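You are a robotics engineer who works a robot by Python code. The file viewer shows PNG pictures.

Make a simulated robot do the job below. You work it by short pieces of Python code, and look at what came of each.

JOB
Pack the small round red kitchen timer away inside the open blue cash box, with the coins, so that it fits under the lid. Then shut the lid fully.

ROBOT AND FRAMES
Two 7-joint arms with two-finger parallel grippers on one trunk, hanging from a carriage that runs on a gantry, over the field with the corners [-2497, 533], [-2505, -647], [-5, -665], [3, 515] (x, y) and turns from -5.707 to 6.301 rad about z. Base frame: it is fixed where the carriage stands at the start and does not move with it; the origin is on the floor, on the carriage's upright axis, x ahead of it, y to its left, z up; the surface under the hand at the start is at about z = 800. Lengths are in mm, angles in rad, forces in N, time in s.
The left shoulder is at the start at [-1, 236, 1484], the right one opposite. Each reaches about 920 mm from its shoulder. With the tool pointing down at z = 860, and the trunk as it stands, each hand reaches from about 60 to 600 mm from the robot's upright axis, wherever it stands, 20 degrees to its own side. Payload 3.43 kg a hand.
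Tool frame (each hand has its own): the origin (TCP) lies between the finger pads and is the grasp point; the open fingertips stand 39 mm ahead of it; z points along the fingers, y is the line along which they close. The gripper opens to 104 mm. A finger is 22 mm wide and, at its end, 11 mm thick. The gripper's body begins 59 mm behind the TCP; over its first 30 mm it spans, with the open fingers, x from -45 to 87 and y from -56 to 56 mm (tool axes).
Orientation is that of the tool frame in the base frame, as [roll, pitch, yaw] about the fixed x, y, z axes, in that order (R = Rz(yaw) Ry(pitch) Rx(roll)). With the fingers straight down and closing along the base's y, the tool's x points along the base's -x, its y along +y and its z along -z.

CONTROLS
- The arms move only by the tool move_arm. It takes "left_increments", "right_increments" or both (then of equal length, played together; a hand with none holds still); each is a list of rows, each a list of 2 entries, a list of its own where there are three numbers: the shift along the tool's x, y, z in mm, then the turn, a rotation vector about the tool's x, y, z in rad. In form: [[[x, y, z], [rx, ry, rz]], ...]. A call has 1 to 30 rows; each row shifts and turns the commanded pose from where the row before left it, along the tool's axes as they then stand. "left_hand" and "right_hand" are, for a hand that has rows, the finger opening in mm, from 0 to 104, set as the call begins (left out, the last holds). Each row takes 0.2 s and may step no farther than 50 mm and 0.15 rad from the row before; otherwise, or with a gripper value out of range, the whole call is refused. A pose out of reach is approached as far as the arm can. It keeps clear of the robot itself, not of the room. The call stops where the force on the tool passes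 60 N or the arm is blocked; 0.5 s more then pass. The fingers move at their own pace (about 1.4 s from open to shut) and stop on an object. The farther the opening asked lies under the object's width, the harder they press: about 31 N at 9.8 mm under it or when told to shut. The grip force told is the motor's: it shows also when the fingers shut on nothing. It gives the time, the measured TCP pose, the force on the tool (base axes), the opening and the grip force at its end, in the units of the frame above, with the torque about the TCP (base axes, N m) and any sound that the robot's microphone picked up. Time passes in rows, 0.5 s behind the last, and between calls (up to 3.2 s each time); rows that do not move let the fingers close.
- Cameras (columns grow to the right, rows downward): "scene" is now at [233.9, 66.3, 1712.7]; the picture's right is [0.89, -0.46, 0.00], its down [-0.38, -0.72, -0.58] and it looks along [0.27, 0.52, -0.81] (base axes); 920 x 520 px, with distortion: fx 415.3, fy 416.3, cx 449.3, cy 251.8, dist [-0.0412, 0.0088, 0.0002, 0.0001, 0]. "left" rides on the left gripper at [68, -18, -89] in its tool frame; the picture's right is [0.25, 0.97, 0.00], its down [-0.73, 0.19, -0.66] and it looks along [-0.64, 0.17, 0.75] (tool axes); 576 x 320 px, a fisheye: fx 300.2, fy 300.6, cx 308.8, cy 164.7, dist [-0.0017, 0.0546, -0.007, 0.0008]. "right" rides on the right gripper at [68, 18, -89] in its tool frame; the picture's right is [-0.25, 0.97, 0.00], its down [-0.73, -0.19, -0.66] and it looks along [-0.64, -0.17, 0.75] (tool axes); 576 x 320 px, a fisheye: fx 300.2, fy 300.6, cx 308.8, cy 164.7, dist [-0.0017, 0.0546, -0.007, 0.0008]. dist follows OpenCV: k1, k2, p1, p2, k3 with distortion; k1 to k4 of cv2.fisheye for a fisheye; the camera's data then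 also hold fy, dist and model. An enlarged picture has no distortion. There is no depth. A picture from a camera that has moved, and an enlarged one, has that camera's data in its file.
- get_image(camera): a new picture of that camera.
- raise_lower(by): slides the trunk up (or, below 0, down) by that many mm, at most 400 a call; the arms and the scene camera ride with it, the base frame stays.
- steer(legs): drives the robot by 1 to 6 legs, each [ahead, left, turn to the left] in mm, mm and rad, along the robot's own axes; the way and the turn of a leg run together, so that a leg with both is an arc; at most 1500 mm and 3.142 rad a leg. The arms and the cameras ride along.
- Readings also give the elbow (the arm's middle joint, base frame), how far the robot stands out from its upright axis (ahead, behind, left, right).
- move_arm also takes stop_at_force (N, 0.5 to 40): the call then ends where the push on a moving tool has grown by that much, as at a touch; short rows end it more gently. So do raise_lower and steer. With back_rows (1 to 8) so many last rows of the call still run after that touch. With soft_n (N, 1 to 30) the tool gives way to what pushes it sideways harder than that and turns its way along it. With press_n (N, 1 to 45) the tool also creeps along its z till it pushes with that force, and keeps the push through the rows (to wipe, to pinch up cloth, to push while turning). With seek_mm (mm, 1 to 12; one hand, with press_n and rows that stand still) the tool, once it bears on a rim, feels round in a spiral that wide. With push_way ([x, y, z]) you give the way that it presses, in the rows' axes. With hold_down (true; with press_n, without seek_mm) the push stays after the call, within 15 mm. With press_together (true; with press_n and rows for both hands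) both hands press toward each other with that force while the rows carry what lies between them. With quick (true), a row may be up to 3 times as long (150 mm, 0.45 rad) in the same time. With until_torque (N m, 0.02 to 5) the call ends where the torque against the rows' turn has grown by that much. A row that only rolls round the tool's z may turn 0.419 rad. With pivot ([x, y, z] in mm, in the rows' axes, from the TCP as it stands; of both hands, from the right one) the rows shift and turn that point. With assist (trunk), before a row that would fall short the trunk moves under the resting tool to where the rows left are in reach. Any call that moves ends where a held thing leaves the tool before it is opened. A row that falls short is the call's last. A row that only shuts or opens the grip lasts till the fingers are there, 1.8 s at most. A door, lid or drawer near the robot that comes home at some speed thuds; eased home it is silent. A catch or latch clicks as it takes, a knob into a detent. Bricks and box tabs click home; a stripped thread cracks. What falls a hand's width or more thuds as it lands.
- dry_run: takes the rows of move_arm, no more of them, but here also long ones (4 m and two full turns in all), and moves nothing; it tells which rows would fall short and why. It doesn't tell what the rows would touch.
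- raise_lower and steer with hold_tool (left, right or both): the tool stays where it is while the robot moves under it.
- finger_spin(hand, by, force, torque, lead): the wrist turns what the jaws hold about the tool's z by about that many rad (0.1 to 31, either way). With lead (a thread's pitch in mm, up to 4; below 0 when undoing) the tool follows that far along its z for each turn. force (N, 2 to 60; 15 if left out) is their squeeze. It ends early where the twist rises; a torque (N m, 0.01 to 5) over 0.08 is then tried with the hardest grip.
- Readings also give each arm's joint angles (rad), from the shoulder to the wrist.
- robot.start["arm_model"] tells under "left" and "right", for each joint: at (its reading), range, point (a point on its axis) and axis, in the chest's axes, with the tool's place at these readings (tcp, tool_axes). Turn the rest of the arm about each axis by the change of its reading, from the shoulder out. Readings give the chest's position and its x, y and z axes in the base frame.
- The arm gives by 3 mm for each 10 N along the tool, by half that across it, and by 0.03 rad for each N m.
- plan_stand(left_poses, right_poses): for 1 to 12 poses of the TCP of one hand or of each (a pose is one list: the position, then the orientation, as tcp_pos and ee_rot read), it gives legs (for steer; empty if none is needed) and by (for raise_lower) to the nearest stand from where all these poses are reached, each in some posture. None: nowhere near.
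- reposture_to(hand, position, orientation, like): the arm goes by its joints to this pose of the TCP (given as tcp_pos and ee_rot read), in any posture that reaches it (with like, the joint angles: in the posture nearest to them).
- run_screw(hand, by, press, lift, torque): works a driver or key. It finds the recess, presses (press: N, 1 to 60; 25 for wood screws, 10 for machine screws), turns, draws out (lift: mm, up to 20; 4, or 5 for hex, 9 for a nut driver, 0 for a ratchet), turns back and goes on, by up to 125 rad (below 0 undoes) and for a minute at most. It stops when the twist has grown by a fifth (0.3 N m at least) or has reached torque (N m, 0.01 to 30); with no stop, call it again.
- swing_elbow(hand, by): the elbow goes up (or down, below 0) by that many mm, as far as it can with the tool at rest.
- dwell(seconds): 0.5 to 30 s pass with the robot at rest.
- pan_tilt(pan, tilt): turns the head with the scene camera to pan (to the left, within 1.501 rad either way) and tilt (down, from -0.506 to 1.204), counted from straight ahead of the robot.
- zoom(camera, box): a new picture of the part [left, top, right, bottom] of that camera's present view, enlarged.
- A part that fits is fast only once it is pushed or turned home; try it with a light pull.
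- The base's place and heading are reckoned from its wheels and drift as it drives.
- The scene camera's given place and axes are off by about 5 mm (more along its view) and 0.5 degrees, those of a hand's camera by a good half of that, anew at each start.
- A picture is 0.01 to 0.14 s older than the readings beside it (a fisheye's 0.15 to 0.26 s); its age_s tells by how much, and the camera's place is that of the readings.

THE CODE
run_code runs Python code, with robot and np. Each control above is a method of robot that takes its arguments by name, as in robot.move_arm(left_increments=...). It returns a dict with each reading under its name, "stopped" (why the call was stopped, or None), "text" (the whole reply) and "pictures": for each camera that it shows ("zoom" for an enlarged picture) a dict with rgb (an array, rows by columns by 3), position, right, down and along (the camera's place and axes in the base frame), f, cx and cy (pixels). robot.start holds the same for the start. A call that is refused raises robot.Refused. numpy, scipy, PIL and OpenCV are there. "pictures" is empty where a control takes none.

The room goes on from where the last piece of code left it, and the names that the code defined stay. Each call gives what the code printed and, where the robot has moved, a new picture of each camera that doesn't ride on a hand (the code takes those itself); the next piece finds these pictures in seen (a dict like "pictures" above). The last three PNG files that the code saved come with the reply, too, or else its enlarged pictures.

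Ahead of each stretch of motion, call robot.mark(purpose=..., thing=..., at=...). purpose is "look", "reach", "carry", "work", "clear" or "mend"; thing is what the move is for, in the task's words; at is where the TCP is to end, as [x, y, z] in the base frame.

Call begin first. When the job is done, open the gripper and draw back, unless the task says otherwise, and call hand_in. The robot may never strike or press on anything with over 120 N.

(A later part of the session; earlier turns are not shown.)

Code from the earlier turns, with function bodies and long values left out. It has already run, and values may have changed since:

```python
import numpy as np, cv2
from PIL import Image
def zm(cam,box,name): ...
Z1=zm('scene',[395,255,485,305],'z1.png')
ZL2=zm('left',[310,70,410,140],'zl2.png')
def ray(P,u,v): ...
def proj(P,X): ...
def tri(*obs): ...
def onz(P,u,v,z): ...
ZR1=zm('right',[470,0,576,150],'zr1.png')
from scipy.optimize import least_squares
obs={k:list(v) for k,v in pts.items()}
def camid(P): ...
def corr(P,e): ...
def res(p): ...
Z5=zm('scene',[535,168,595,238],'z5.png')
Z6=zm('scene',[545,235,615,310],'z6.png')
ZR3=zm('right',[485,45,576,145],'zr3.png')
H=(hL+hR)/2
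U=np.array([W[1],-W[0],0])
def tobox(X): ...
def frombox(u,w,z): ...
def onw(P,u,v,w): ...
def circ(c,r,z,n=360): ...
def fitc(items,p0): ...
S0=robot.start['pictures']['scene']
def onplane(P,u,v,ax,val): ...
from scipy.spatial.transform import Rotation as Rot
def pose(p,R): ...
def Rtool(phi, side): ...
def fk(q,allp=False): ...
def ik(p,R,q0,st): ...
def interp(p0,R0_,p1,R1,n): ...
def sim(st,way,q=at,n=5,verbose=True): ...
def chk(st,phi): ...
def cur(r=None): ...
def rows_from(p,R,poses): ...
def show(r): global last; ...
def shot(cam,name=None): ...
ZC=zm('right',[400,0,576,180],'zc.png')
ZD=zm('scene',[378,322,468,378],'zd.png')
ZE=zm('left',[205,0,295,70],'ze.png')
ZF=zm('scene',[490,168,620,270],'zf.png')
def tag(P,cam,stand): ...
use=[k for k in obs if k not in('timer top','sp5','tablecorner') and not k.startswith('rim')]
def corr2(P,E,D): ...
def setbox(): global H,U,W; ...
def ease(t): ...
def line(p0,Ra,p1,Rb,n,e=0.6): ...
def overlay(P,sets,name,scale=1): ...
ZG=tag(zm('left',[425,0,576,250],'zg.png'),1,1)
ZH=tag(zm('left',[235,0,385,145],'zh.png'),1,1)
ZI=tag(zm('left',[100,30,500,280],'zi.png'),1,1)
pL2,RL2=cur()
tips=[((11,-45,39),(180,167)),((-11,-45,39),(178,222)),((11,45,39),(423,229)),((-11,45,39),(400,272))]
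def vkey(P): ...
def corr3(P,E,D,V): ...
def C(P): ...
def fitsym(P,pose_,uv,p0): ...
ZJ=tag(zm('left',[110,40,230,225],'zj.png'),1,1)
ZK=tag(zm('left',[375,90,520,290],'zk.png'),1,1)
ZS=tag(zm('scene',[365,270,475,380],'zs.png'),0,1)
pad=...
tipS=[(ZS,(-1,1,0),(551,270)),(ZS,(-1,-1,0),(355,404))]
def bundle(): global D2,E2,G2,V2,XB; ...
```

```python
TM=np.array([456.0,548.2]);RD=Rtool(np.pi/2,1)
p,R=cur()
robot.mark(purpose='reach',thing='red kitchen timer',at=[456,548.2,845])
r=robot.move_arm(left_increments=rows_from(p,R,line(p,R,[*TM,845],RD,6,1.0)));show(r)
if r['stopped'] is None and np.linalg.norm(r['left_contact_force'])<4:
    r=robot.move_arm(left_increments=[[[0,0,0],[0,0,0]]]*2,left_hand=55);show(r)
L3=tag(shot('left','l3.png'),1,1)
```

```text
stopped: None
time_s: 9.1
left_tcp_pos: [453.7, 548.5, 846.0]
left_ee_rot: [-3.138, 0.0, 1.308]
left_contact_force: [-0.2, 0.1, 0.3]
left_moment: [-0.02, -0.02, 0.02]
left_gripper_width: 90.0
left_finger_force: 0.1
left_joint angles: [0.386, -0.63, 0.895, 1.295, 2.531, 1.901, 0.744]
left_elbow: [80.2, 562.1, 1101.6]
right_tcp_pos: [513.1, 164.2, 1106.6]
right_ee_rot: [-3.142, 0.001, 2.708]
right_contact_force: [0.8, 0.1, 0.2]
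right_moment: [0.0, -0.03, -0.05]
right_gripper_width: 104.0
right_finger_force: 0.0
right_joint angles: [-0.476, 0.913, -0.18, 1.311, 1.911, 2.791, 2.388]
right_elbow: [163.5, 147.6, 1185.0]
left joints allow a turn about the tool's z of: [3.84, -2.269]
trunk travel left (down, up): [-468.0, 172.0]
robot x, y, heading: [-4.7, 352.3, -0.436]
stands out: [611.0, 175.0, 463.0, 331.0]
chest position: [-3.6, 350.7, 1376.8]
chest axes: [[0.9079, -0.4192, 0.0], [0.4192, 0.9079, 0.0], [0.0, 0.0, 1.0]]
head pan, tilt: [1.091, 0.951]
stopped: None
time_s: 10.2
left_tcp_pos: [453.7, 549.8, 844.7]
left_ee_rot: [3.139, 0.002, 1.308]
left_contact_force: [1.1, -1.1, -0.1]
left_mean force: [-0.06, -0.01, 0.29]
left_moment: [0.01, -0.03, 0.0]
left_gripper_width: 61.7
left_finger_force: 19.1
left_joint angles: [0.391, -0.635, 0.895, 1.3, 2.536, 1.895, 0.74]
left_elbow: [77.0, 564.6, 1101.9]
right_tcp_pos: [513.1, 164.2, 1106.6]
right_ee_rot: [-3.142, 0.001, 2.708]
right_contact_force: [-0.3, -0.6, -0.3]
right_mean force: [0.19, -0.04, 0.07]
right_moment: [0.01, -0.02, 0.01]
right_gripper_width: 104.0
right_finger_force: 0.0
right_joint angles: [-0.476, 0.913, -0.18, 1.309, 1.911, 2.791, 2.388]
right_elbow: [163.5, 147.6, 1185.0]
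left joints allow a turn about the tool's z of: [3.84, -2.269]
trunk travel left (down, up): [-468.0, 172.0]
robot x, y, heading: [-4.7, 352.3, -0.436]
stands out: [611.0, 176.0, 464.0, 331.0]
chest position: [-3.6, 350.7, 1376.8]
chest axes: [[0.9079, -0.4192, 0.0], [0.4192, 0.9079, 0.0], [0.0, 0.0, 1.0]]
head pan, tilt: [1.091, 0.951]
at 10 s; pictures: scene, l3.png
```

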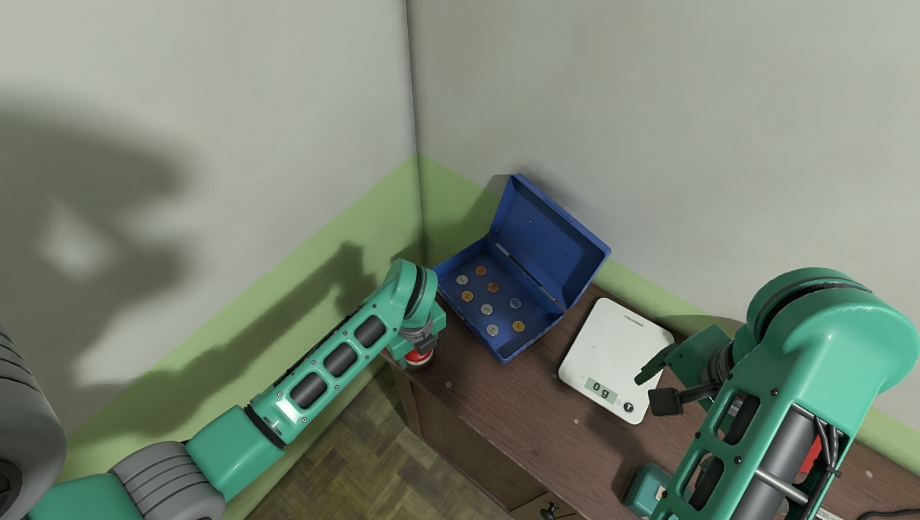

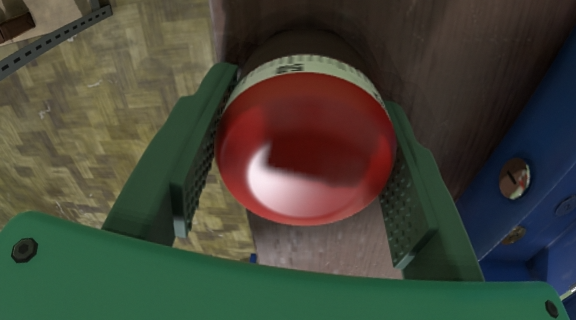

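```python
from scipy.interpolate import CubicSpline
def spline(pts_,n,e=0.7):
    P=np.array(pts_,float);t=np.r_[0,np.cumsum(np.linalg.norm(np.diff(P,axis=0),axis=1)**0.5)]
    cs=CubicSpline(t,P,bc_type='natural');tt=np.linspace(0,t[-1],600);Q=cs(tt);L=np.r_[0,np.cumsum(np.linalg.norm(np.diff(Q,axis=0),axis=1))]
    k=np.arange(1,n+1)/n;k=(1-e)*k+e*ease(k)
    return cs(np.interp(k*L[-1],L,tt))
c=[tobox(XB[k])[:2] for k in('c3','c4','c5')]
cc=least_squares(lambda q:[np.linalg.norm(a-q[:2])-q[2] for a in c],[-90,25,30]).x;print(cc)
p=np.array([453.7,549.1,845.3]);R=RD
b=tobox(p)
way=[p,frombox(b[0]+3,b[1],40),frombox(-245,4,80),frombox(-185,12,92),frombox(-125,21,84),frombox(cc[0]-3,cc[1],48),frombox(cc[0],cc[1],10)]
Q=spline(way,16);print(np.array([tobox(q) for q in Q]))
robot.mark(purpose='carry',thing='red kitchen timer',at=[float(a) for a in frombox(cc[0],cc[1],-2)])
r=robot.move_arm(left_increments=rows_from(p,R,[(q,RD) for q in Q]));show(r)
print(tobox(r['left_tcp_pos']))
L4=tag(shot('left'),1,1)
overlay(L4,[(circ(XB[k][:2],12.2,XB[k][2],24),(255,255,0)) for k in XB if k[0]=='c']+[(np.array([XB[k] for k in XB]),(0,255,0))],'l4.png',2)
```

```text
[-91.51881936  25.22923147  33.19042803]
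[[-284.3   -1.7    1.4]
 [-284.8   -1.9   14.2]
 [-283.2   -1.9   30.8]
 [-276.4   -0.8   49.4]
 [-262.8    1.3   67. ]
 [-243.1    4.3   81. ]
 [-218.9    7.5   88.7]
 [-192.9   10.9   91.6]
 [-166.9   14.6   92.3]
 [-141.6   18.5   89.8]
 [-119.4   21.8   80.7]
 [-103.4   24.1   65.1]
 [ -94.4   25.2   47.5]
 [ -91.3   25.5   31.2]
 [ -91.1   25.4   18.3]
 [ -91.5   25.2   10. ]]
stopped: None
time_s: 13.8
left_tcp_pos: [646.7, 525.5, 862.6]
left_ee_rot: [3.141, 0.002, 1.308]
left_contact_force: [0.2, -1.0, -2.0]
left_moment: [0.02, -0.02, 0.0]
left_gripper_width: 61.7
left_finger_force: 18.9
left_joint angles: [0.361, 0.222, 0.597, 0.691, 2.569, 1.826, 0.805]
left_elbow: [272.8, 549.7, 1135.1]
right_tcp_pos: [513.0, 163.9, 1107.1]
right_ee_rot: [-3.142, 0.001, 2.708]
right_contact_force: [-0.2, -0.3, -0.5]
right_moment: [0.0, 0.03, 0.0]
right_gripper_width: 104.0
right_finger_force: 0.0
right_joint angles: [-0.476, 0.913, -0.18, 1.311, 1.911, 2.791, 2.388]
right_elbow: [163.5, 147.6, 1185.0]
left joints allow a turn about the tool's z of: [3.84, -2.094]
trunk travel left (down, up): [-468.0, 172.0]
robot x, y, heading: [-4.7, 352.3, -0.436]
stands out: [611.0, 99.0, 522.0, 332.0]
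chest position: [-3.8, 350.7, 1376.8]
chest axes: [[0.9079, -0.4192, -0.0002], [0.4192, 0.9079, -0.0001], [0.0002, 0.0001, 1.0]]
head pan, tilt: [1.091, 0.951]
[-91.3  26.7  10.4]
at 14 s; pictures: scene, l4.png
```

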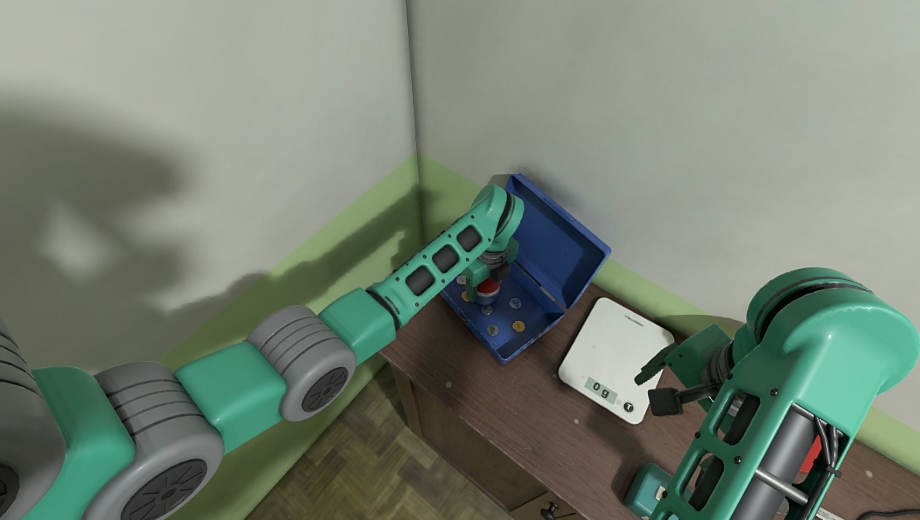

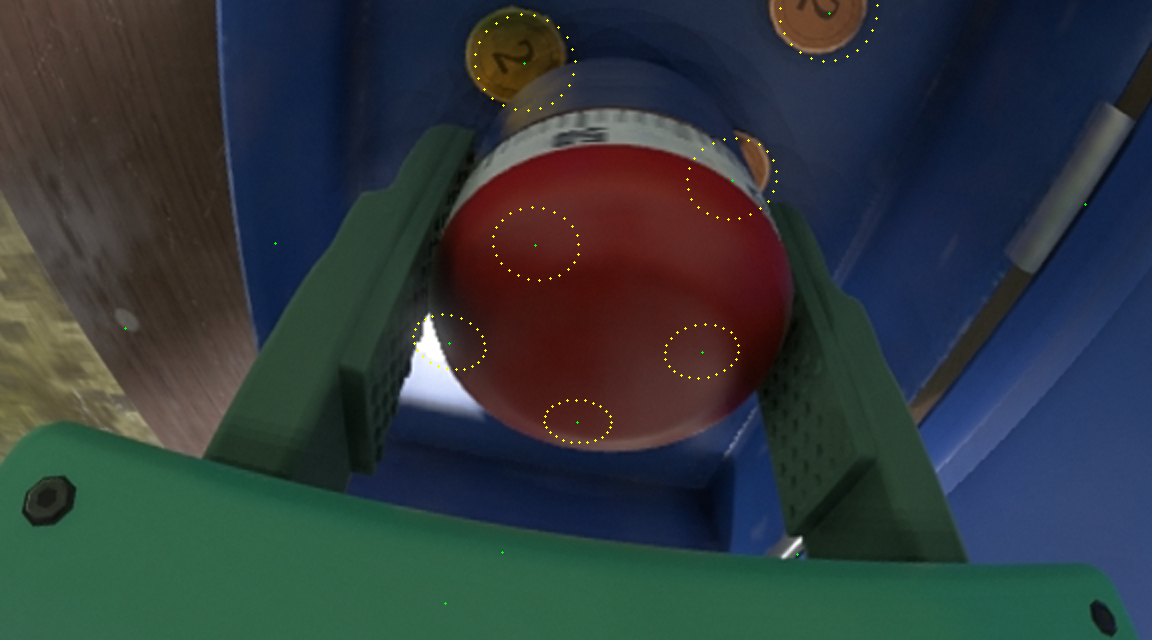

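```python
ZM=tag(zm('left',[440,0,576,200],'zm.png'),1,1)
p,R=cur()
tgt=frombox(-93,27,-5)
robot.mark(purpose='carry',thing='red kitchen timer',at=[float(a) for a in frombox(-93,27,-2)])
ps=[(frombox(-92.6,26.9,6),R),(frombox(-93,27,2.5),R),(frombox(-93,27,0.5),R),(frombox(-93,27,-1.5),R),(frombox(-93,27,-3),R),(frombox(-93,27,-4.5),R),(frombox(-93,27,-6),R)]
r=robot.move_arm(left_increments=rows_from(p,R,ps),stop_at_force=3);show(r)
print(tobox(r['left_tcp_pos']))
L5=tag(shot('left','l5.png'),1,1)
```

```text
zm.png 1.98 times; it has an f, cx and cy of its own (576, 576, 3) 593.6 -243.8 483.0
stopped: stopped in row 6 (left hand): the force on the tool changed by as much as was asked; the commanded pose now lies on the row's line, as far along as the tool got
time_s: 15.5
left_tcp_pos: [645.0, 525.3, 852.9]
left_ee_rot: [3.141, 0.002, 1.308]
left_contact_force: [-0.2, -1.1, -1.0]
left_moment: [-0.04, 0.0, -0.03]
left_gripper_width: 61.7
left_finger_force: 18.6
left_joint angles: [0.36, 0.234, 0.571, 0.682, 2.585, 1.792, 0.82]
left_elbow: [276.0, 551.7, 1133.9]
right_tcp_pos: [513.2, 164.0, 1107.1]
right_ee_rot: [-3.142, 0.001, 2.708]
right_contact_force: [0.4, 0.3, -0.2]
right_moment: [-0.04, 0.02, 0.0]
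right_gripper_width: 104.0
right_finger_force: 0.2
right_joint angles: [-0.476, 0.913, -0.18, 1.309, 1.911, 2.793, 2.388]
right_elbow: [163.5, 147.6, 1185.0]
left joints allow a turn about the tool's z of: [3.84, -2.094]
trunk travel left (down, up): [-471.0, 169.0]
robot x, y, heading: [-4.7, 352.3, -0.436]
stands out: [611.0, 99.0, 522.0, 331.0]
chest position: [-3.6, 350.7, 1376.7]
chest axes: [[0.9079, -0.4193, 0.0], [0.4193, 0.9079, 0.0], [0.0, 0.0, 1.0]]
head pan, tilt: [1.091, 0.951]
stopped in row 6 (left hand): the force on the tool changed by as much as was asked; the commanded pose now lies on the row's line, as far along as the tool got
[-92.9  26.    0.7]
at 15 s; pictures: scene, zm.png, l5.png
```

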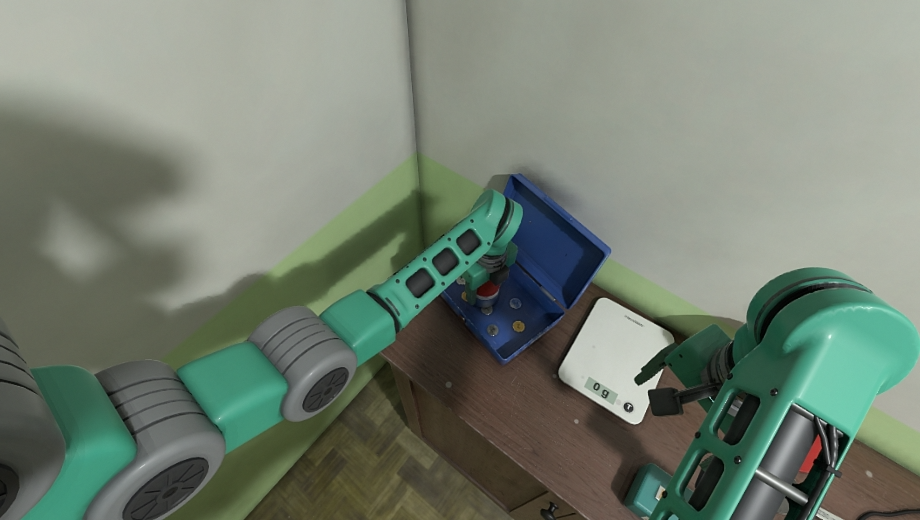

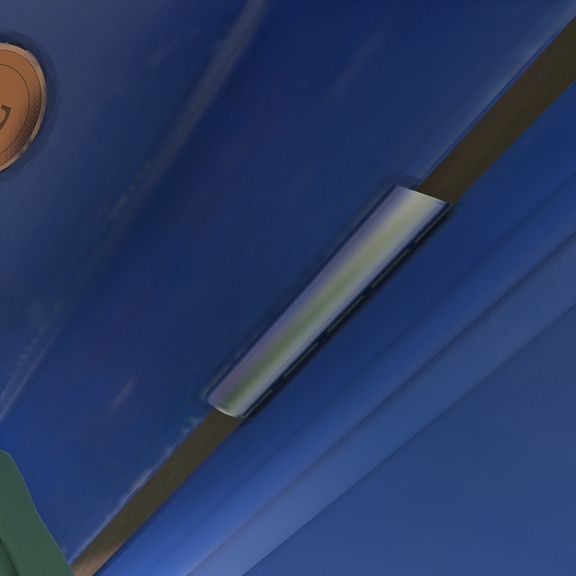

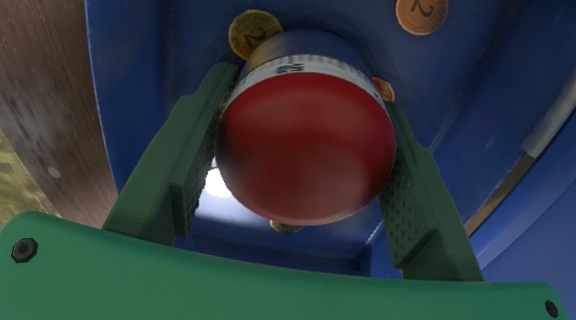

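```python
p,R=cur()
robot.mark(purpose='clear',thing='red kitchen timer',at=[float(a) for a in frombox(-90,24,85)])
p1=p+[0,0,-1]
ps=[(p1,R)]*4+line(p1,R,frombox(-90,24,85),R,5,0.8)
r=robot.move_arm(left_increments=rows_from(p,R,ps),left_hand=80);show(r)
print(tobox(r['left_tcp_pos']))
L6=tag(shot('left'),1,1)
overlay(L6,[(circ(XB[k][:2],12.2,XB[k][2],24),(255,255,0)) for k in XB if k[0]=='c']+[(np.array([XB[k] for k in XB]),(0,255,0))],'l6.png',2)
ZN=tag(zm('scene',[425,230,575,370],'zn.png'),0,1)
```

```text
stopped: None
time_s: 17.6
left_tcp_pos: [647.4, 523.3, 934.7]
left_ee_rot: [3.139, 0.002, 1.308]
left_contact_force: [-0.1, -0.3, 0.3]
left_moment: [0.02, 0.02, 0.05]
left_gripper_width: 79.9
left_finger_force: 0.0
left_joint angles: [0.356, 0.154, 0.754, 0.77, 2.449, 2.061, 0.689]
left_elbow: [268.5, 552.0, 1146.6]
right_tcp_pos: [513.3, 164.0, 1107.2]
right_ee_rot: [-3.142, 0.001, 2.708]
right_contact_force: [0.5, 0.1, 0.0]
right_moment: [-0.01, -0.02, 0.04]
right_gripper_width: 104.0
right_finger_force: 0.1
right_joint angles: [-0.476, 0.913, -0.18, 1.309, 1.911, 2.791, 2.388]
right_elbow: [163.5, 147.6, 1185.0]
left joints allow a turn about the tool's z of: [3.84, -2.269]
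trunk travel left (down, up): [-471.0, 169.0]
robot x, y, heading: [-4.7, 352.3, -0.436]
stands out: [611.0, 99.0, 520.0, 331.0]
chest position: [-3.6, 350.7, 1376.8]
chest axes: [[0.9079, -0.4192, 0.0001], [0.4192, 0.9079, 0.0], [-0.0001, 0.0, 1.0]]
head pan, tilt: [1.091, 0.951]
[-90.1  24.7  82.5]
zn.png 3.68 times; it has an f, cx and cy of its own (518, 920, 3) 1528.6 272.0 80.4
at 18 s; pictures: scene, l6.png, zn.png
```

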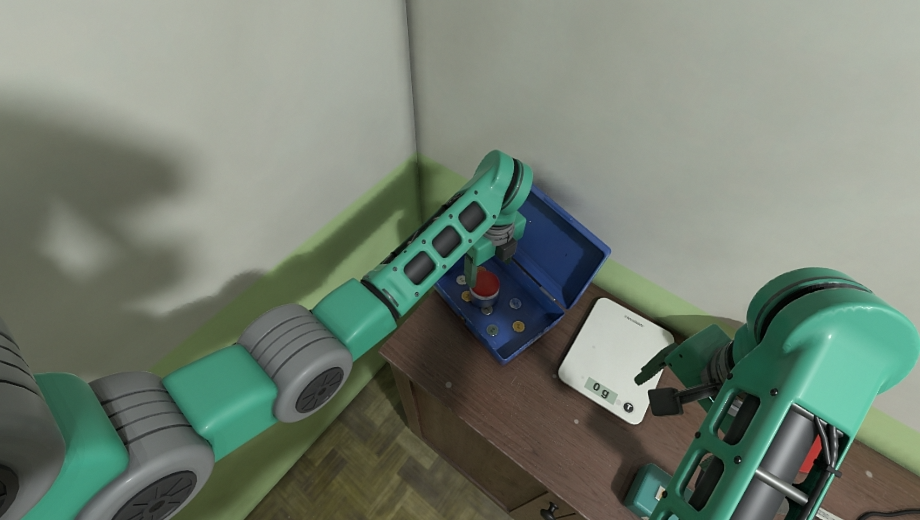

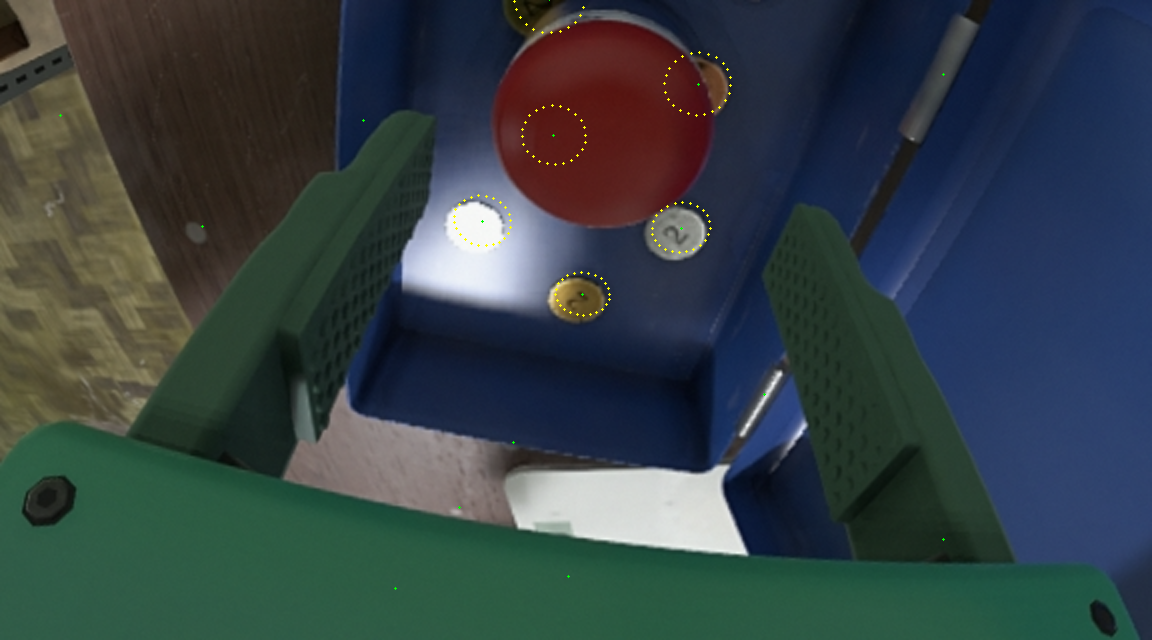

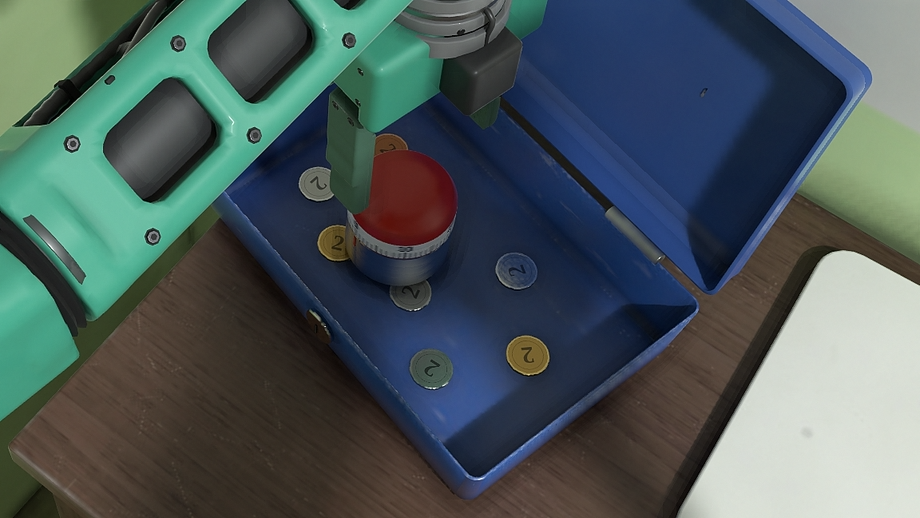

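```python
def h2(u,v): return ((u+.5)/2-.5,(v+.5)/2-.5)
for k,a in[('c6',(675.5,232)),('c7',(475,226.5)),('c8',(577.5,299)),('spot',(196,232)),('hingeL',(939,78)),('hingeR',(761,402))]:
    obs[k].append((L6,*h2(*a)))
obs['c3'].append((L4,*h2(516,55)));obs['hingeL'].append((L4,*h2(1070,190)));obs['spot'].append((L4,*h2(127,321)))
bundle();setbox()
for k,x in XB.items():print(k,x.round(1),tobox(x))
def tb(*o):
    X,e=tri(*[(C(P),u,v) for P,u,v in o]);return tobox(X),e,X
print('wall corner',tb((S0,502,142),(tag(seen['scene'],0,1),416,152)))
print('lid inner corner R',tb((Z6,604,165),(ZR3,329,441),(ZF,712,437),(ZC,545,437)))
print('lid tip L',tb((Z5,402,56),(ZF,237,31)))
print('lid top L',tb((Z5,465,68),(ZF,283,26)))
print('lip R',tb((Z5,622,414),(ZF,541,259),(ZR1,510,512)))
print('timer top now',tb((ZN,404,192),(L6,*h2(600,140))))
ZO=tag(zm('scene',[540,190,620,270],'zo.png'),0,1)
ZP=tag(zm('scene',[440,290,520,370],'zp.png'),0,1)
ZQ=tag(zm('right',[490,90,576,190],'zq.png'),2,1)
```

```text
72.43466929990136 325 [ 10.8  46.7  38.7 -31.3]
[[ 3.416   0.5503  3.0685 -0.0006  0.0053 -0.0032]
 [ 1.2144 -0.092   6.9493  0.      0.0044 -0.001 ]
 [ 1.4238 -0.5384  1.5655  0.0051 -0.0008  0.0013]] [-0.5247  0.0697 -0.0014]
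[0, 234, 66, 1713] [ 0.0897  0.002  -0.0452 -0.0001 -0.0003  0.0005]
[0, 237, 313, 1604] [ 0.0037 -0.0693  0.0375 -0.0001 -0.0002 -0.0003]
[0, 237, 313, 1606] [ 0.0137 -0.0435 -0.025  -0.0003 -0.     -0.0002]
[1, 235, 408, 1264] [-0.3705 -0.2452  0.326   0.0003  0.0005 -0.0023]
[1, 381, 623, 1154] [ 0.3695 -0.1758 -0.0562  0.0006 -0.0011 -0.0013]
[1, 454, 617, 1018] [-1.3389  0.6206 -0.5348  0.0003  0.0017  0.0052]
[1, 647, 595, 950] [ 0.83   -0.7058  3.2399 -0.0022  0.0005 -0.0019]
[1, 648, 592, 1022] [ 0.3798  0.2937 -2.8697  0.0024 -0.0015  0.0004]
[2, 460, 209, 1197] [-0.2525  0.0793  0.1427  0.001   0.0009 -0.001 ]
[2, 480, 65, 1306] [ 0.2755  0.2439 -0.2153 -0.0001  0.0002  0.0006]
[726.1 476.4 852.9] -15.078134767880602
spot [445.8 464.8 797.9] [-267.7  -84.   -55. ]
lock [561.8 520.3 830.9] [-170.    -0.3  -22. ]
c1 [650.7 585.5 803.5] [-101.2   85.7  -49.4]
c2 [697.  565.8 803.2] [-51.4  78.8 -49.7]
c3 [624.6 551.3 802.6] [-117.5   46.   -50.3]
c4 [677.3 519.5 803.2] [-58.4  28.9 -49.7]
c5 [623.7 499.2 803.6] [-104.8   -4.6  -49.3]
c6 [674.1 457.3 803.3] [-45.3 -31.9 -49.6]
c7 [591.2 461.8 803.5] [-126.5  -49.2  -49.4]
c8 [631.9 422.8 803.6] [-77.  -76.2 -49.3]
hingeL [744.4 544.3 852.9] [-0.  70.4 -0. ]
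hingeR [707.8 408.4 852.9] [ -0.  -70.4   0. ]
rivR [760.9 412.6 928.5] [ 50.2 -52.5  75.6]
rivL [788.4 513.4 929.5] [50.5 51.9 76.6]
sp2 [585.6 309.6 798.6] [ -92.2 -197.6  -54.3]
sp3 [536.1 233.4 798.8] [-120.2 -284.   -54.1]
T [609.9 169.8 819.3] [ -32.4 -326.2  -33.6]
sp4 [440.5  81.7 798.2] [-173.1 -455.4  -54.7]
top [455.4 548.5 857.4] [-280.2   -0.8    4.5]
wall corner (array([ 24.7, 446.2,   3.6]), [1.6, 1.6], array([866. , 900.8, 856.5]))
lid inner corner R (array([  47.4, -121.1,  157.9]), [1.0, 1.5, 0.8, 0.9], array([ 740.3,  347.1, 1010.8]))
lid tip L (array([ 46.2, 122.9, 161.1]), [0.2, 0.2], array([ 802.7,  583. , 1014. ]))
lid top L (array([ 66.4, 116.9, 157.2]), [0.0, 0.0], array([ 820.6,  572. , 1010.1]))
lip R (array([ 54.4, -32.4, 162.5]), [0.2, 0.2, 0.2], array([ 770.2,  430.9, 1015.4]))
timer top now (array([-90.3,  24.6,   9.8]), [0.1, 0.1], array([645.3, 523.6, 862.7]))
zo.png 6.44 times; it has an f, cx and cy of its own (518, 920, 3) 2673.0 -386.1 399.7
zp.png 6.44 times; it has an f, cx and cy of its own (518, 920, 3) 2676.0 261.2 -245.9
zq.png 3.69 times; it has an f, cx and cy of its own (576, 576, 3) 1107.6 -759.3 412.2
at 18 s; pictures: zo.png, zp.png, zq.png
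```

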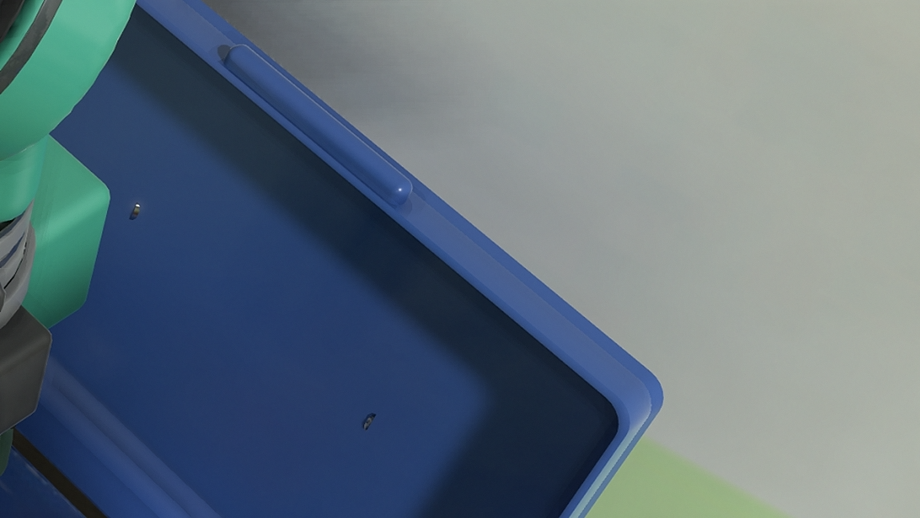

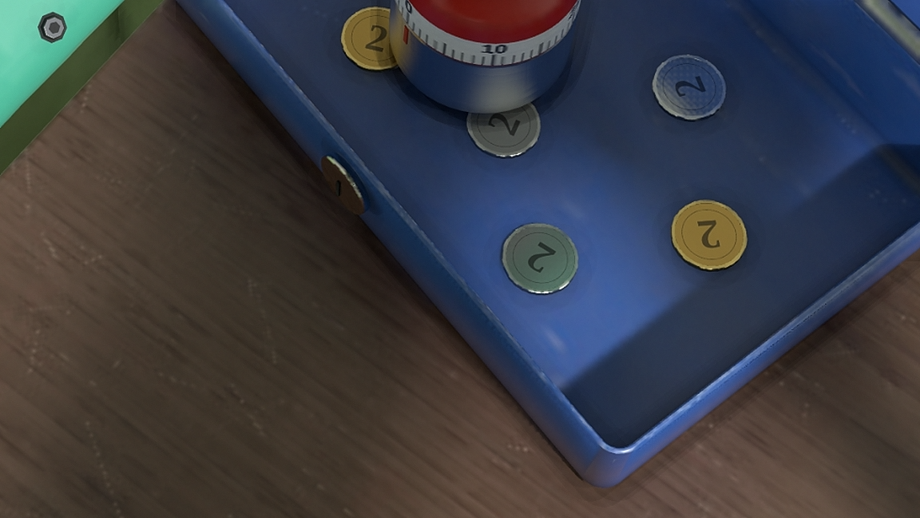

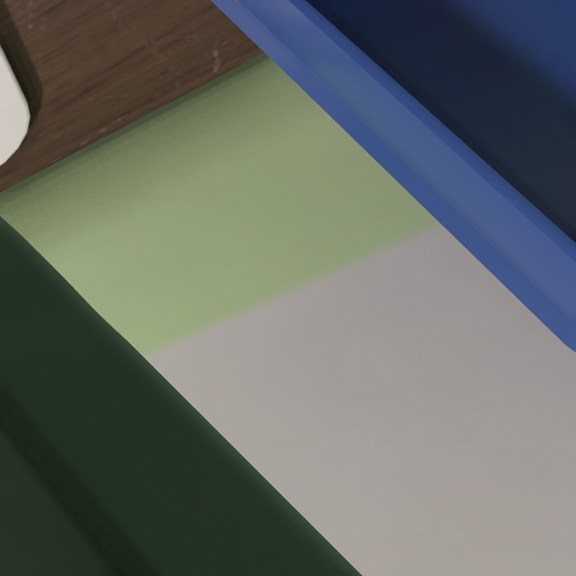

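```python
WL=-18.
def lidpts(th):
    es=np.array([-np.cos(th),np.sin(th)]);ed=np.array([np.sin(th),np.cos(th)])
    return dict(A=167*es,B=172*es+7*ed,D=167*es+27*ed)
def axes2(phi): return np.array([np.cos(phi),-np.sin(phi)]),np.array([np.sin(phi),np.cos(phi)])
def cage(th,phi,over):
    t,n=axes2(phi);L=lidpts(th);P=np.array(list(L.values()))
    nm=((P@n).min()+(P@n).max())/2;tt=max(L['A']@t,L['D']@t)+over-39
    c=nm*n+tt*t
    return frombox(c[0],WL,c[1]),Rtool(phi,1)
TH0=np.radians(106.2);PH0=np.radians(69)
pre,Rp=cage(TH0,PH0,-36);print(tobox(pre),pre)
p,R=cur()
Q=spline([p,frombox(-80,15,140),frombox(-40,-5,205),frombox(0,-15,226),pre],12)
ori=line(p,R,p,Rp,12)
poses=[(q,o[1]) for q,o in zip(Q,ori)]
for q,Rq in poses: print(tobox(q),'back tip',tobox(q+Rq@[0,31,39]))
rows=rows_from(p,R,poses)
ph1=[cage(TH0,PH0,14)]+[cage(TH0+(np.radians(55)-TH0)*k/5,PH0+(np.radians(65)-PH0)*k/5,15) for k in range(1,6)]+[(frombox(-195,WL,45),Rtool(np.radians(63),1)),(frombox(-200,WL,25),Rtool(np.radians(63),1))]
print(robot.dry_run(left_increments=rows+rows_from(pre,Rp,ph1))['text'])
```

```text
[ 35.6 -18.  219. ] [ 755.77905712  449.7129578  1071.90283702]
[-87.8  23.7  90.4] back tip [-56.1  23.6  52. ]
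[-86.9  21.7 104.3] back tip [-54.3  21.7  66.6]
[-84.5  18.7 122.3] back tip [-50.8  18.7  85.7]
[-79.1  14.3 142.8] back tip [-44.   14.3 107.3]
[-69.8   8.6 164. ] back tip [-33.4   8.6 129.9]
[-57.2   2.2 184.5] back tip [-19.6   2.2 151.9]
[-41.9  -4.3 203.1] back tip [ -3.1  -4.3 171.9]
[-24.  -10.  217.6] back tip [ 16.  -10.1 188. ]
[ -4.4 -14.3 225.4] back tip [ 36.6 -14.3 197.2]
[ 13.8 -16.6 225.2] back tip [ 55.7 -16.6 198.2]
[ 27.4 -17.5 221.7] back tip [ 69.9 -17.5 195.7]
[ 35.6 -18.  219. ] back tip [ 78.5 -18.  193.7]
every row is in reach
at 18 s; pictures: scene
```

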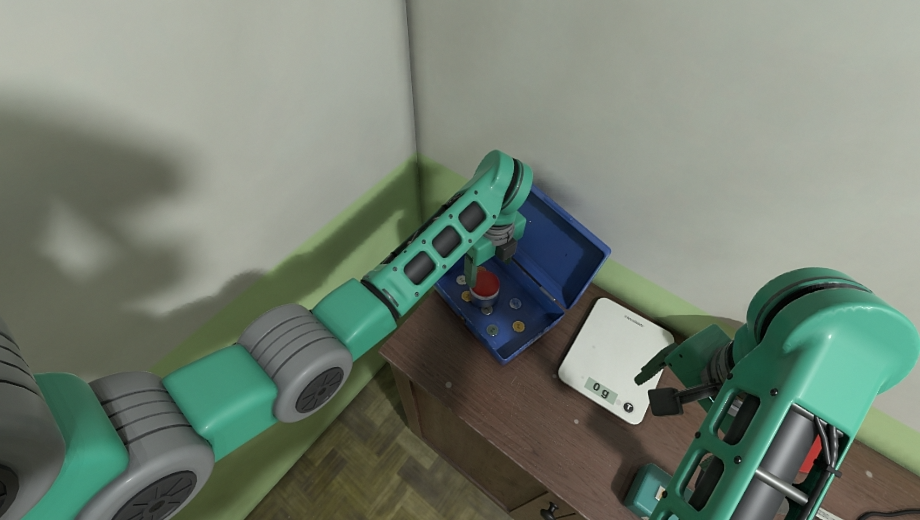

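```python
robot.mark(purpose='reach',thing='lid of the blue cash box',at=[float(a) for a in cage(TH0,PH0,14)[0]])
r=robot.move_arm(left_increments=rows,left_hand=40);show(r)
print(tobox(r['left_tcp_pos']))
def lidlines(th):
    L=lidpts(th);ws=np.linspace(-118,118,60)
    return [(np.array([frombox(L['A'][0],w,L['A'][1]) for w in ws]),(255,255,0)),(np.array([frombox(L['D'][0],w,L['D'][1]) for w in ws]),(0,255,255)),(np.array([frombox(L['B'][0],w,L['B'][1]) for w in np.linspace(-32,32,20)]),(255,0,0))]
L7=tag(shot('left'),1,1)
overlay(L7,lidlines(TH0)+[(np.array([XB[k] for k in XB]),(0,255,0))],'l7.png',2)
ZT=tag(zm('left',[200,0,440,220],'zt.png'),1,1)
```

```text
stopped: None
time_s: 20.5
left_tcp_pos: [756.5, 448.8, 1073.3]
left_ee_rot: [2.779, -0.002, 1.308]
left_contact_force: [-1.6, 0.2, 0.3]
left_moment: [-0.01, 0.0, 0.0]
left_gripper_width: 40.0
left_finger_force: 0.2
left_joint angles: [0.269, 0.417, 0.684, 0.791, 2.585, 1.857, 0.887]
left_elbow: [318.1, 532.1, 1190.6]
right_tcp_pos: [513.1, 164.1, 1107.1]
right_ee_rot: [-3.142, 0.001, 2.708]
right_contact_force: [0.1, 0.5, -0.4]
right_moment: [0.01, 0.02, -0.01]
right_gripper_width: 104.0
right_finger_force: 0.2
right_joint angles: [-0.476, 0.913, -0.18, 1.311, 1.911, 2.791, 2.388]
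right_elbow: [163.5, 147.6, 1185.0]
left joints allow a turn about the tool's z of: [4.014, -2.094]
trunk travel left (down, up): [-471.0, 169.0]
robot x, y, heading: [-4.7, 352.3, -0.436]
stands out: [689.0, 99.0, 493.0, 331.0]
chest position: [-3.7, 350.8, 1376.8]
chest axes: [[0.9079, -0.4192, -0.0001], [0.4192, 0.9079, 0.0], [0.0001, 0.0, 1.0]]
head pan, tilt: [1.091, 0.951]
[ 36.5 -18.7 220.4]
zt.png 2.04 times; it has an f, cx and cy of its own (576, 576, 3) 613.9 257.9 426.2
at 21 s; pictures: scene, l7.png, zt.png
```

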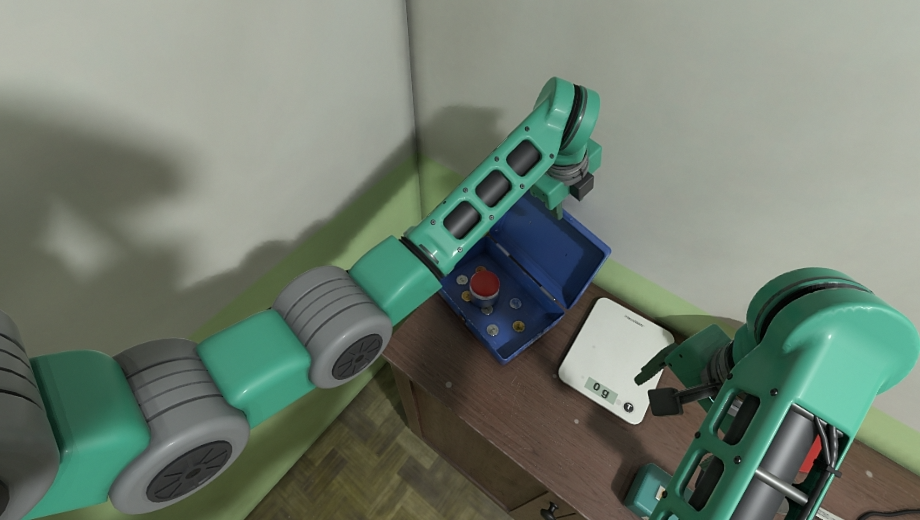

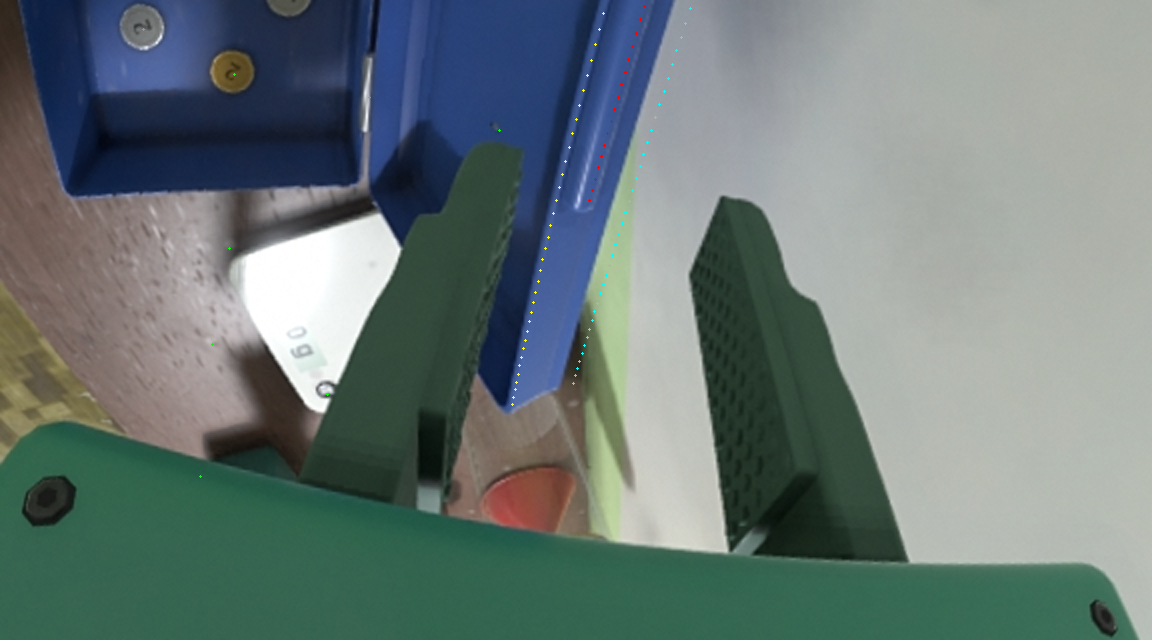

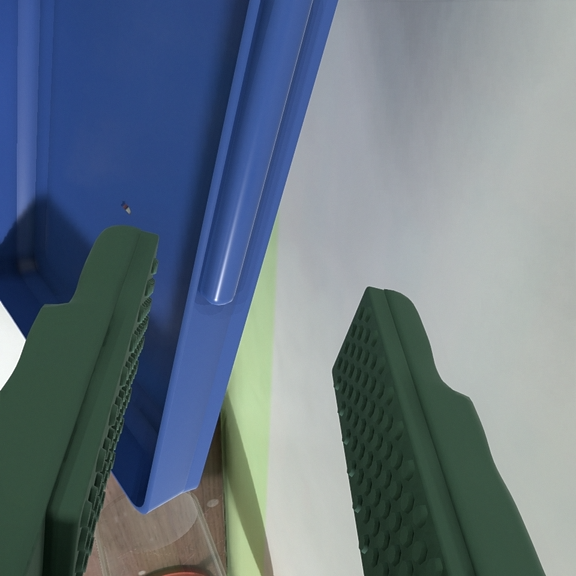

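```python
def sline(P,u,v,th=TH0):
    o,d=ray(C(P),u,v);o2=np.array([(o-H)@U,(o-H)[2]]);d2=np.array([d@U,d[2]])
    es=np.array([-np.cos(th),np.sin(th)]);ed=np.array([np.sin(th),np.cos(th)])
    o3=np.array([o2@es,o2@ed]);d3=np.array([d2@es,d2@ed]);d3/=np.linalg.norm(d3)
    return o3,d3
from PIL import ImageDraw
im=Image.new('RGB',(800,800),'white');dr=ImageDraw.Draw(im)
def px(s,d): return ((s-150)*20,800-(d+8)*20)
for s0 in range(150,191,5): dr.line([px(s0,-8),px(s0,32)],fill='#ddd');dr.text(px(s0,-7),str(s0),fill='black')
for d0 in range(-5,32,5): dr.line([px(150,d0),px(190,d0)],fill='#ddd');dr.text(px(150,d0),str(d0),fill='black')
items=[('ZT rim',ZT,(207,200),'red'),('ZT lip lo',ZT,(219,200),'orange'),('ZT lip hi',ZT,(258,200),'orange'),('ZT top',ZT,(282,200),'red'),
('ZO rim',ZO,(420,237),'blue'),('ZO lip lo',ZO,(310,139),'cyan'),('ZO lip hi',ZO,(330,113),'cyan'),('ZO top',ZO,(500,249),'blue'),
('Z5 rim',Z5,(470,185),'green'),('Z5 lip lo',Z5,(563,341),'lime'),('Z5 lip hi',Z5,(585,322),'lime'),('Z5 top',Z5,(520,167),'green'),
('ZR1 rim',ZR1,(450,501),'purple'),('ZR1 lip lo',ZR1,(550,504),'magenta'),('ZR1 lip hi',ZR1,(550,522),'magenta'),('ZR1 top',ZR1,(450,530),'purple')]
for nm,P,uv,col in items:
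    o,d=sline(P,*uv);t=(168-o[0])/d[0];c=o+t*d
    dr.line([px(*(c-60*d)),px(*(c+60*d))],fill=col);dr.text(px(*(c-9*d)),nm,fill=col)
im.save('sec.png')
print(tb((ZT,217,298),(ZO,401,194),(Z5,620,414),(ZR1,508,512)))
```

```text
(array([ 53.1, -33.7, 163.4]), [0.9, 0.6, 0.4, 1.0], array([ 768.6,  430. , 1016.3]))
at 21 s; pictures: sec.png
```

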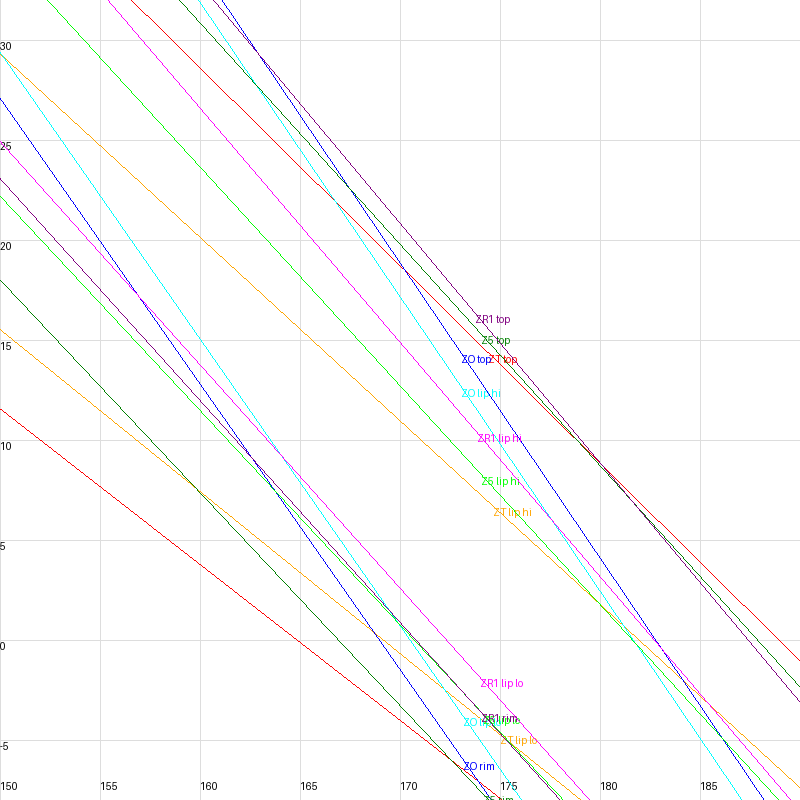

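```python
def lidpts(th):
    es=np.array([-np.cos(th),np.sin(th)]);ed=np.array([np.sin(th),np.cos(th)])
    return dict(A=167*es,B=177*es+3*ed,D=166*es+25*ed)
p,R=cur(); p=(p+pre)/2; R=Rp
c0,Rc=cage(TH0,PH0,14)
poses=line(p,R,c0,Rc,5,0.8)
TH1=np.radians(50);PH1=np.radians(64)
n=16
for k in range(1,n+1):
    t=k/n;t=0.25*t+0.75*ease(t)
    poses.append(cage(TH0+(TH1-TH0)*t,PH0+(PH1-PH0)*t,14+2*t))
for q,Rq in poses: print(tobox(q))
robot.mark(purpose='work',thing='lid of the blue cash box',at=[float(a) for a in poses[-1][0]])
r=robot.move_arm(left_increments=rows_from(p,R,poses));show(r)
cmd=poses[-1];print(tobox(r['left_tcp_pos']))
L8=tag(shot('left'),1,1)
overlay(L8,lidlines(TH1)+[(np.array([XB[k] for k in XB if not k.startswith('riv')]),(0,255,0))],'l8.png',2)
ZU=tag(zm('left',[200,0,440,220],'zu.png'),1,1)
ZV=tag(zm('scene',[420,200,620,370],'zv.png'),0,1)
```

```text
[ 38.1 -18.3 213.9]
[ 42.  -18.2 202.6]
[ 46.5 -18.1 189.4]
[ 50.3 -18.  178.2]
[ 52.3 -18.  172.3]
[ 48.6 -18.  173.8]
[ 42.3 -18.  176. ]
[ 33.7 -18.  178.6]
[ 23.3 -18.  181.2]
[ 11.2 -18.  183.4]
[ -2.  -18.  184.9]
[-16.1 -18.  185.4]
[-30.5 -18.  184.8]
[-44.7 -18.  183. ]
[-58.4 -18.  180.1]
[-71.  -18.  176.4]
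[-81.8 -18.  171.2]
[-90.8 -18.  165.6]
[-98.  -18.  160.6]
[-103.3  -18.   156.5]
[-106.4  -18.   154. ]
stopped: None
time_s: 25.1
left_tcp_pos: [617.2, 487.2, 1018.6]
left_ee_rot: [2.669, -0.002, 1.308]
left_contact_force: [-9.1, 3.4, 17.5]
left_moment: [-0.09, -0.33, -0.05]
left_gripper_width: 38.9
left_finger_force: 0.1
left_joint angles: [0.305, -0.304, 0.843, 1.403, 2.651, 1.777, 0.89]
left_elbow: [160.7, 557.8, 1109.1]
right_tcp_pos: [513.6, 163.9, 1107.3]
right_ee_rot: [-3.142, 0.001, 2.708]
right_contact_force: [1.3, 0.0, 0.3]
right_moment: [-0.01, -0.05, 0.03]
right_gripper_width: 104.0
right_finger_force: 0.0
right_joint angles: [-0.476, 0.911, -0.183, 1.309, 1.93, 2.772, 2.407]
right_elbow: [156.8, 150.1, 1185.2]
left joints allow a turn about the tool's z of: [3.84, -2.094]
trunk travel left (down, up): [-471.0, 169.0]
robot x, y, heading: [-4.8, 352.4, -0.436]
stands out: [610.0, 130.0, 468.0, 331.0]
chest position: [-3.2, 351.4, 1380.7]
chest axes: [[0.9079, -0.4191, -0.0005], [0.4191, 0.9079, 0.0006], [0.0002, -0.0007, 1.0]]
head pan, tilt: [1.091, 0.951]
[-108.   -17.9  165.7]
zu.png 2.04 times; it has an f, cx and cy of its own (576, 576, 3) 613.9 257.9 426.2
zv.png 3.02 times; it has an f, cx and cy of its own (518, 920, 3) 1255.9 243.7 157.3
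at 25 s; pictures: scene, l8.png, zu.png, zv.png
```

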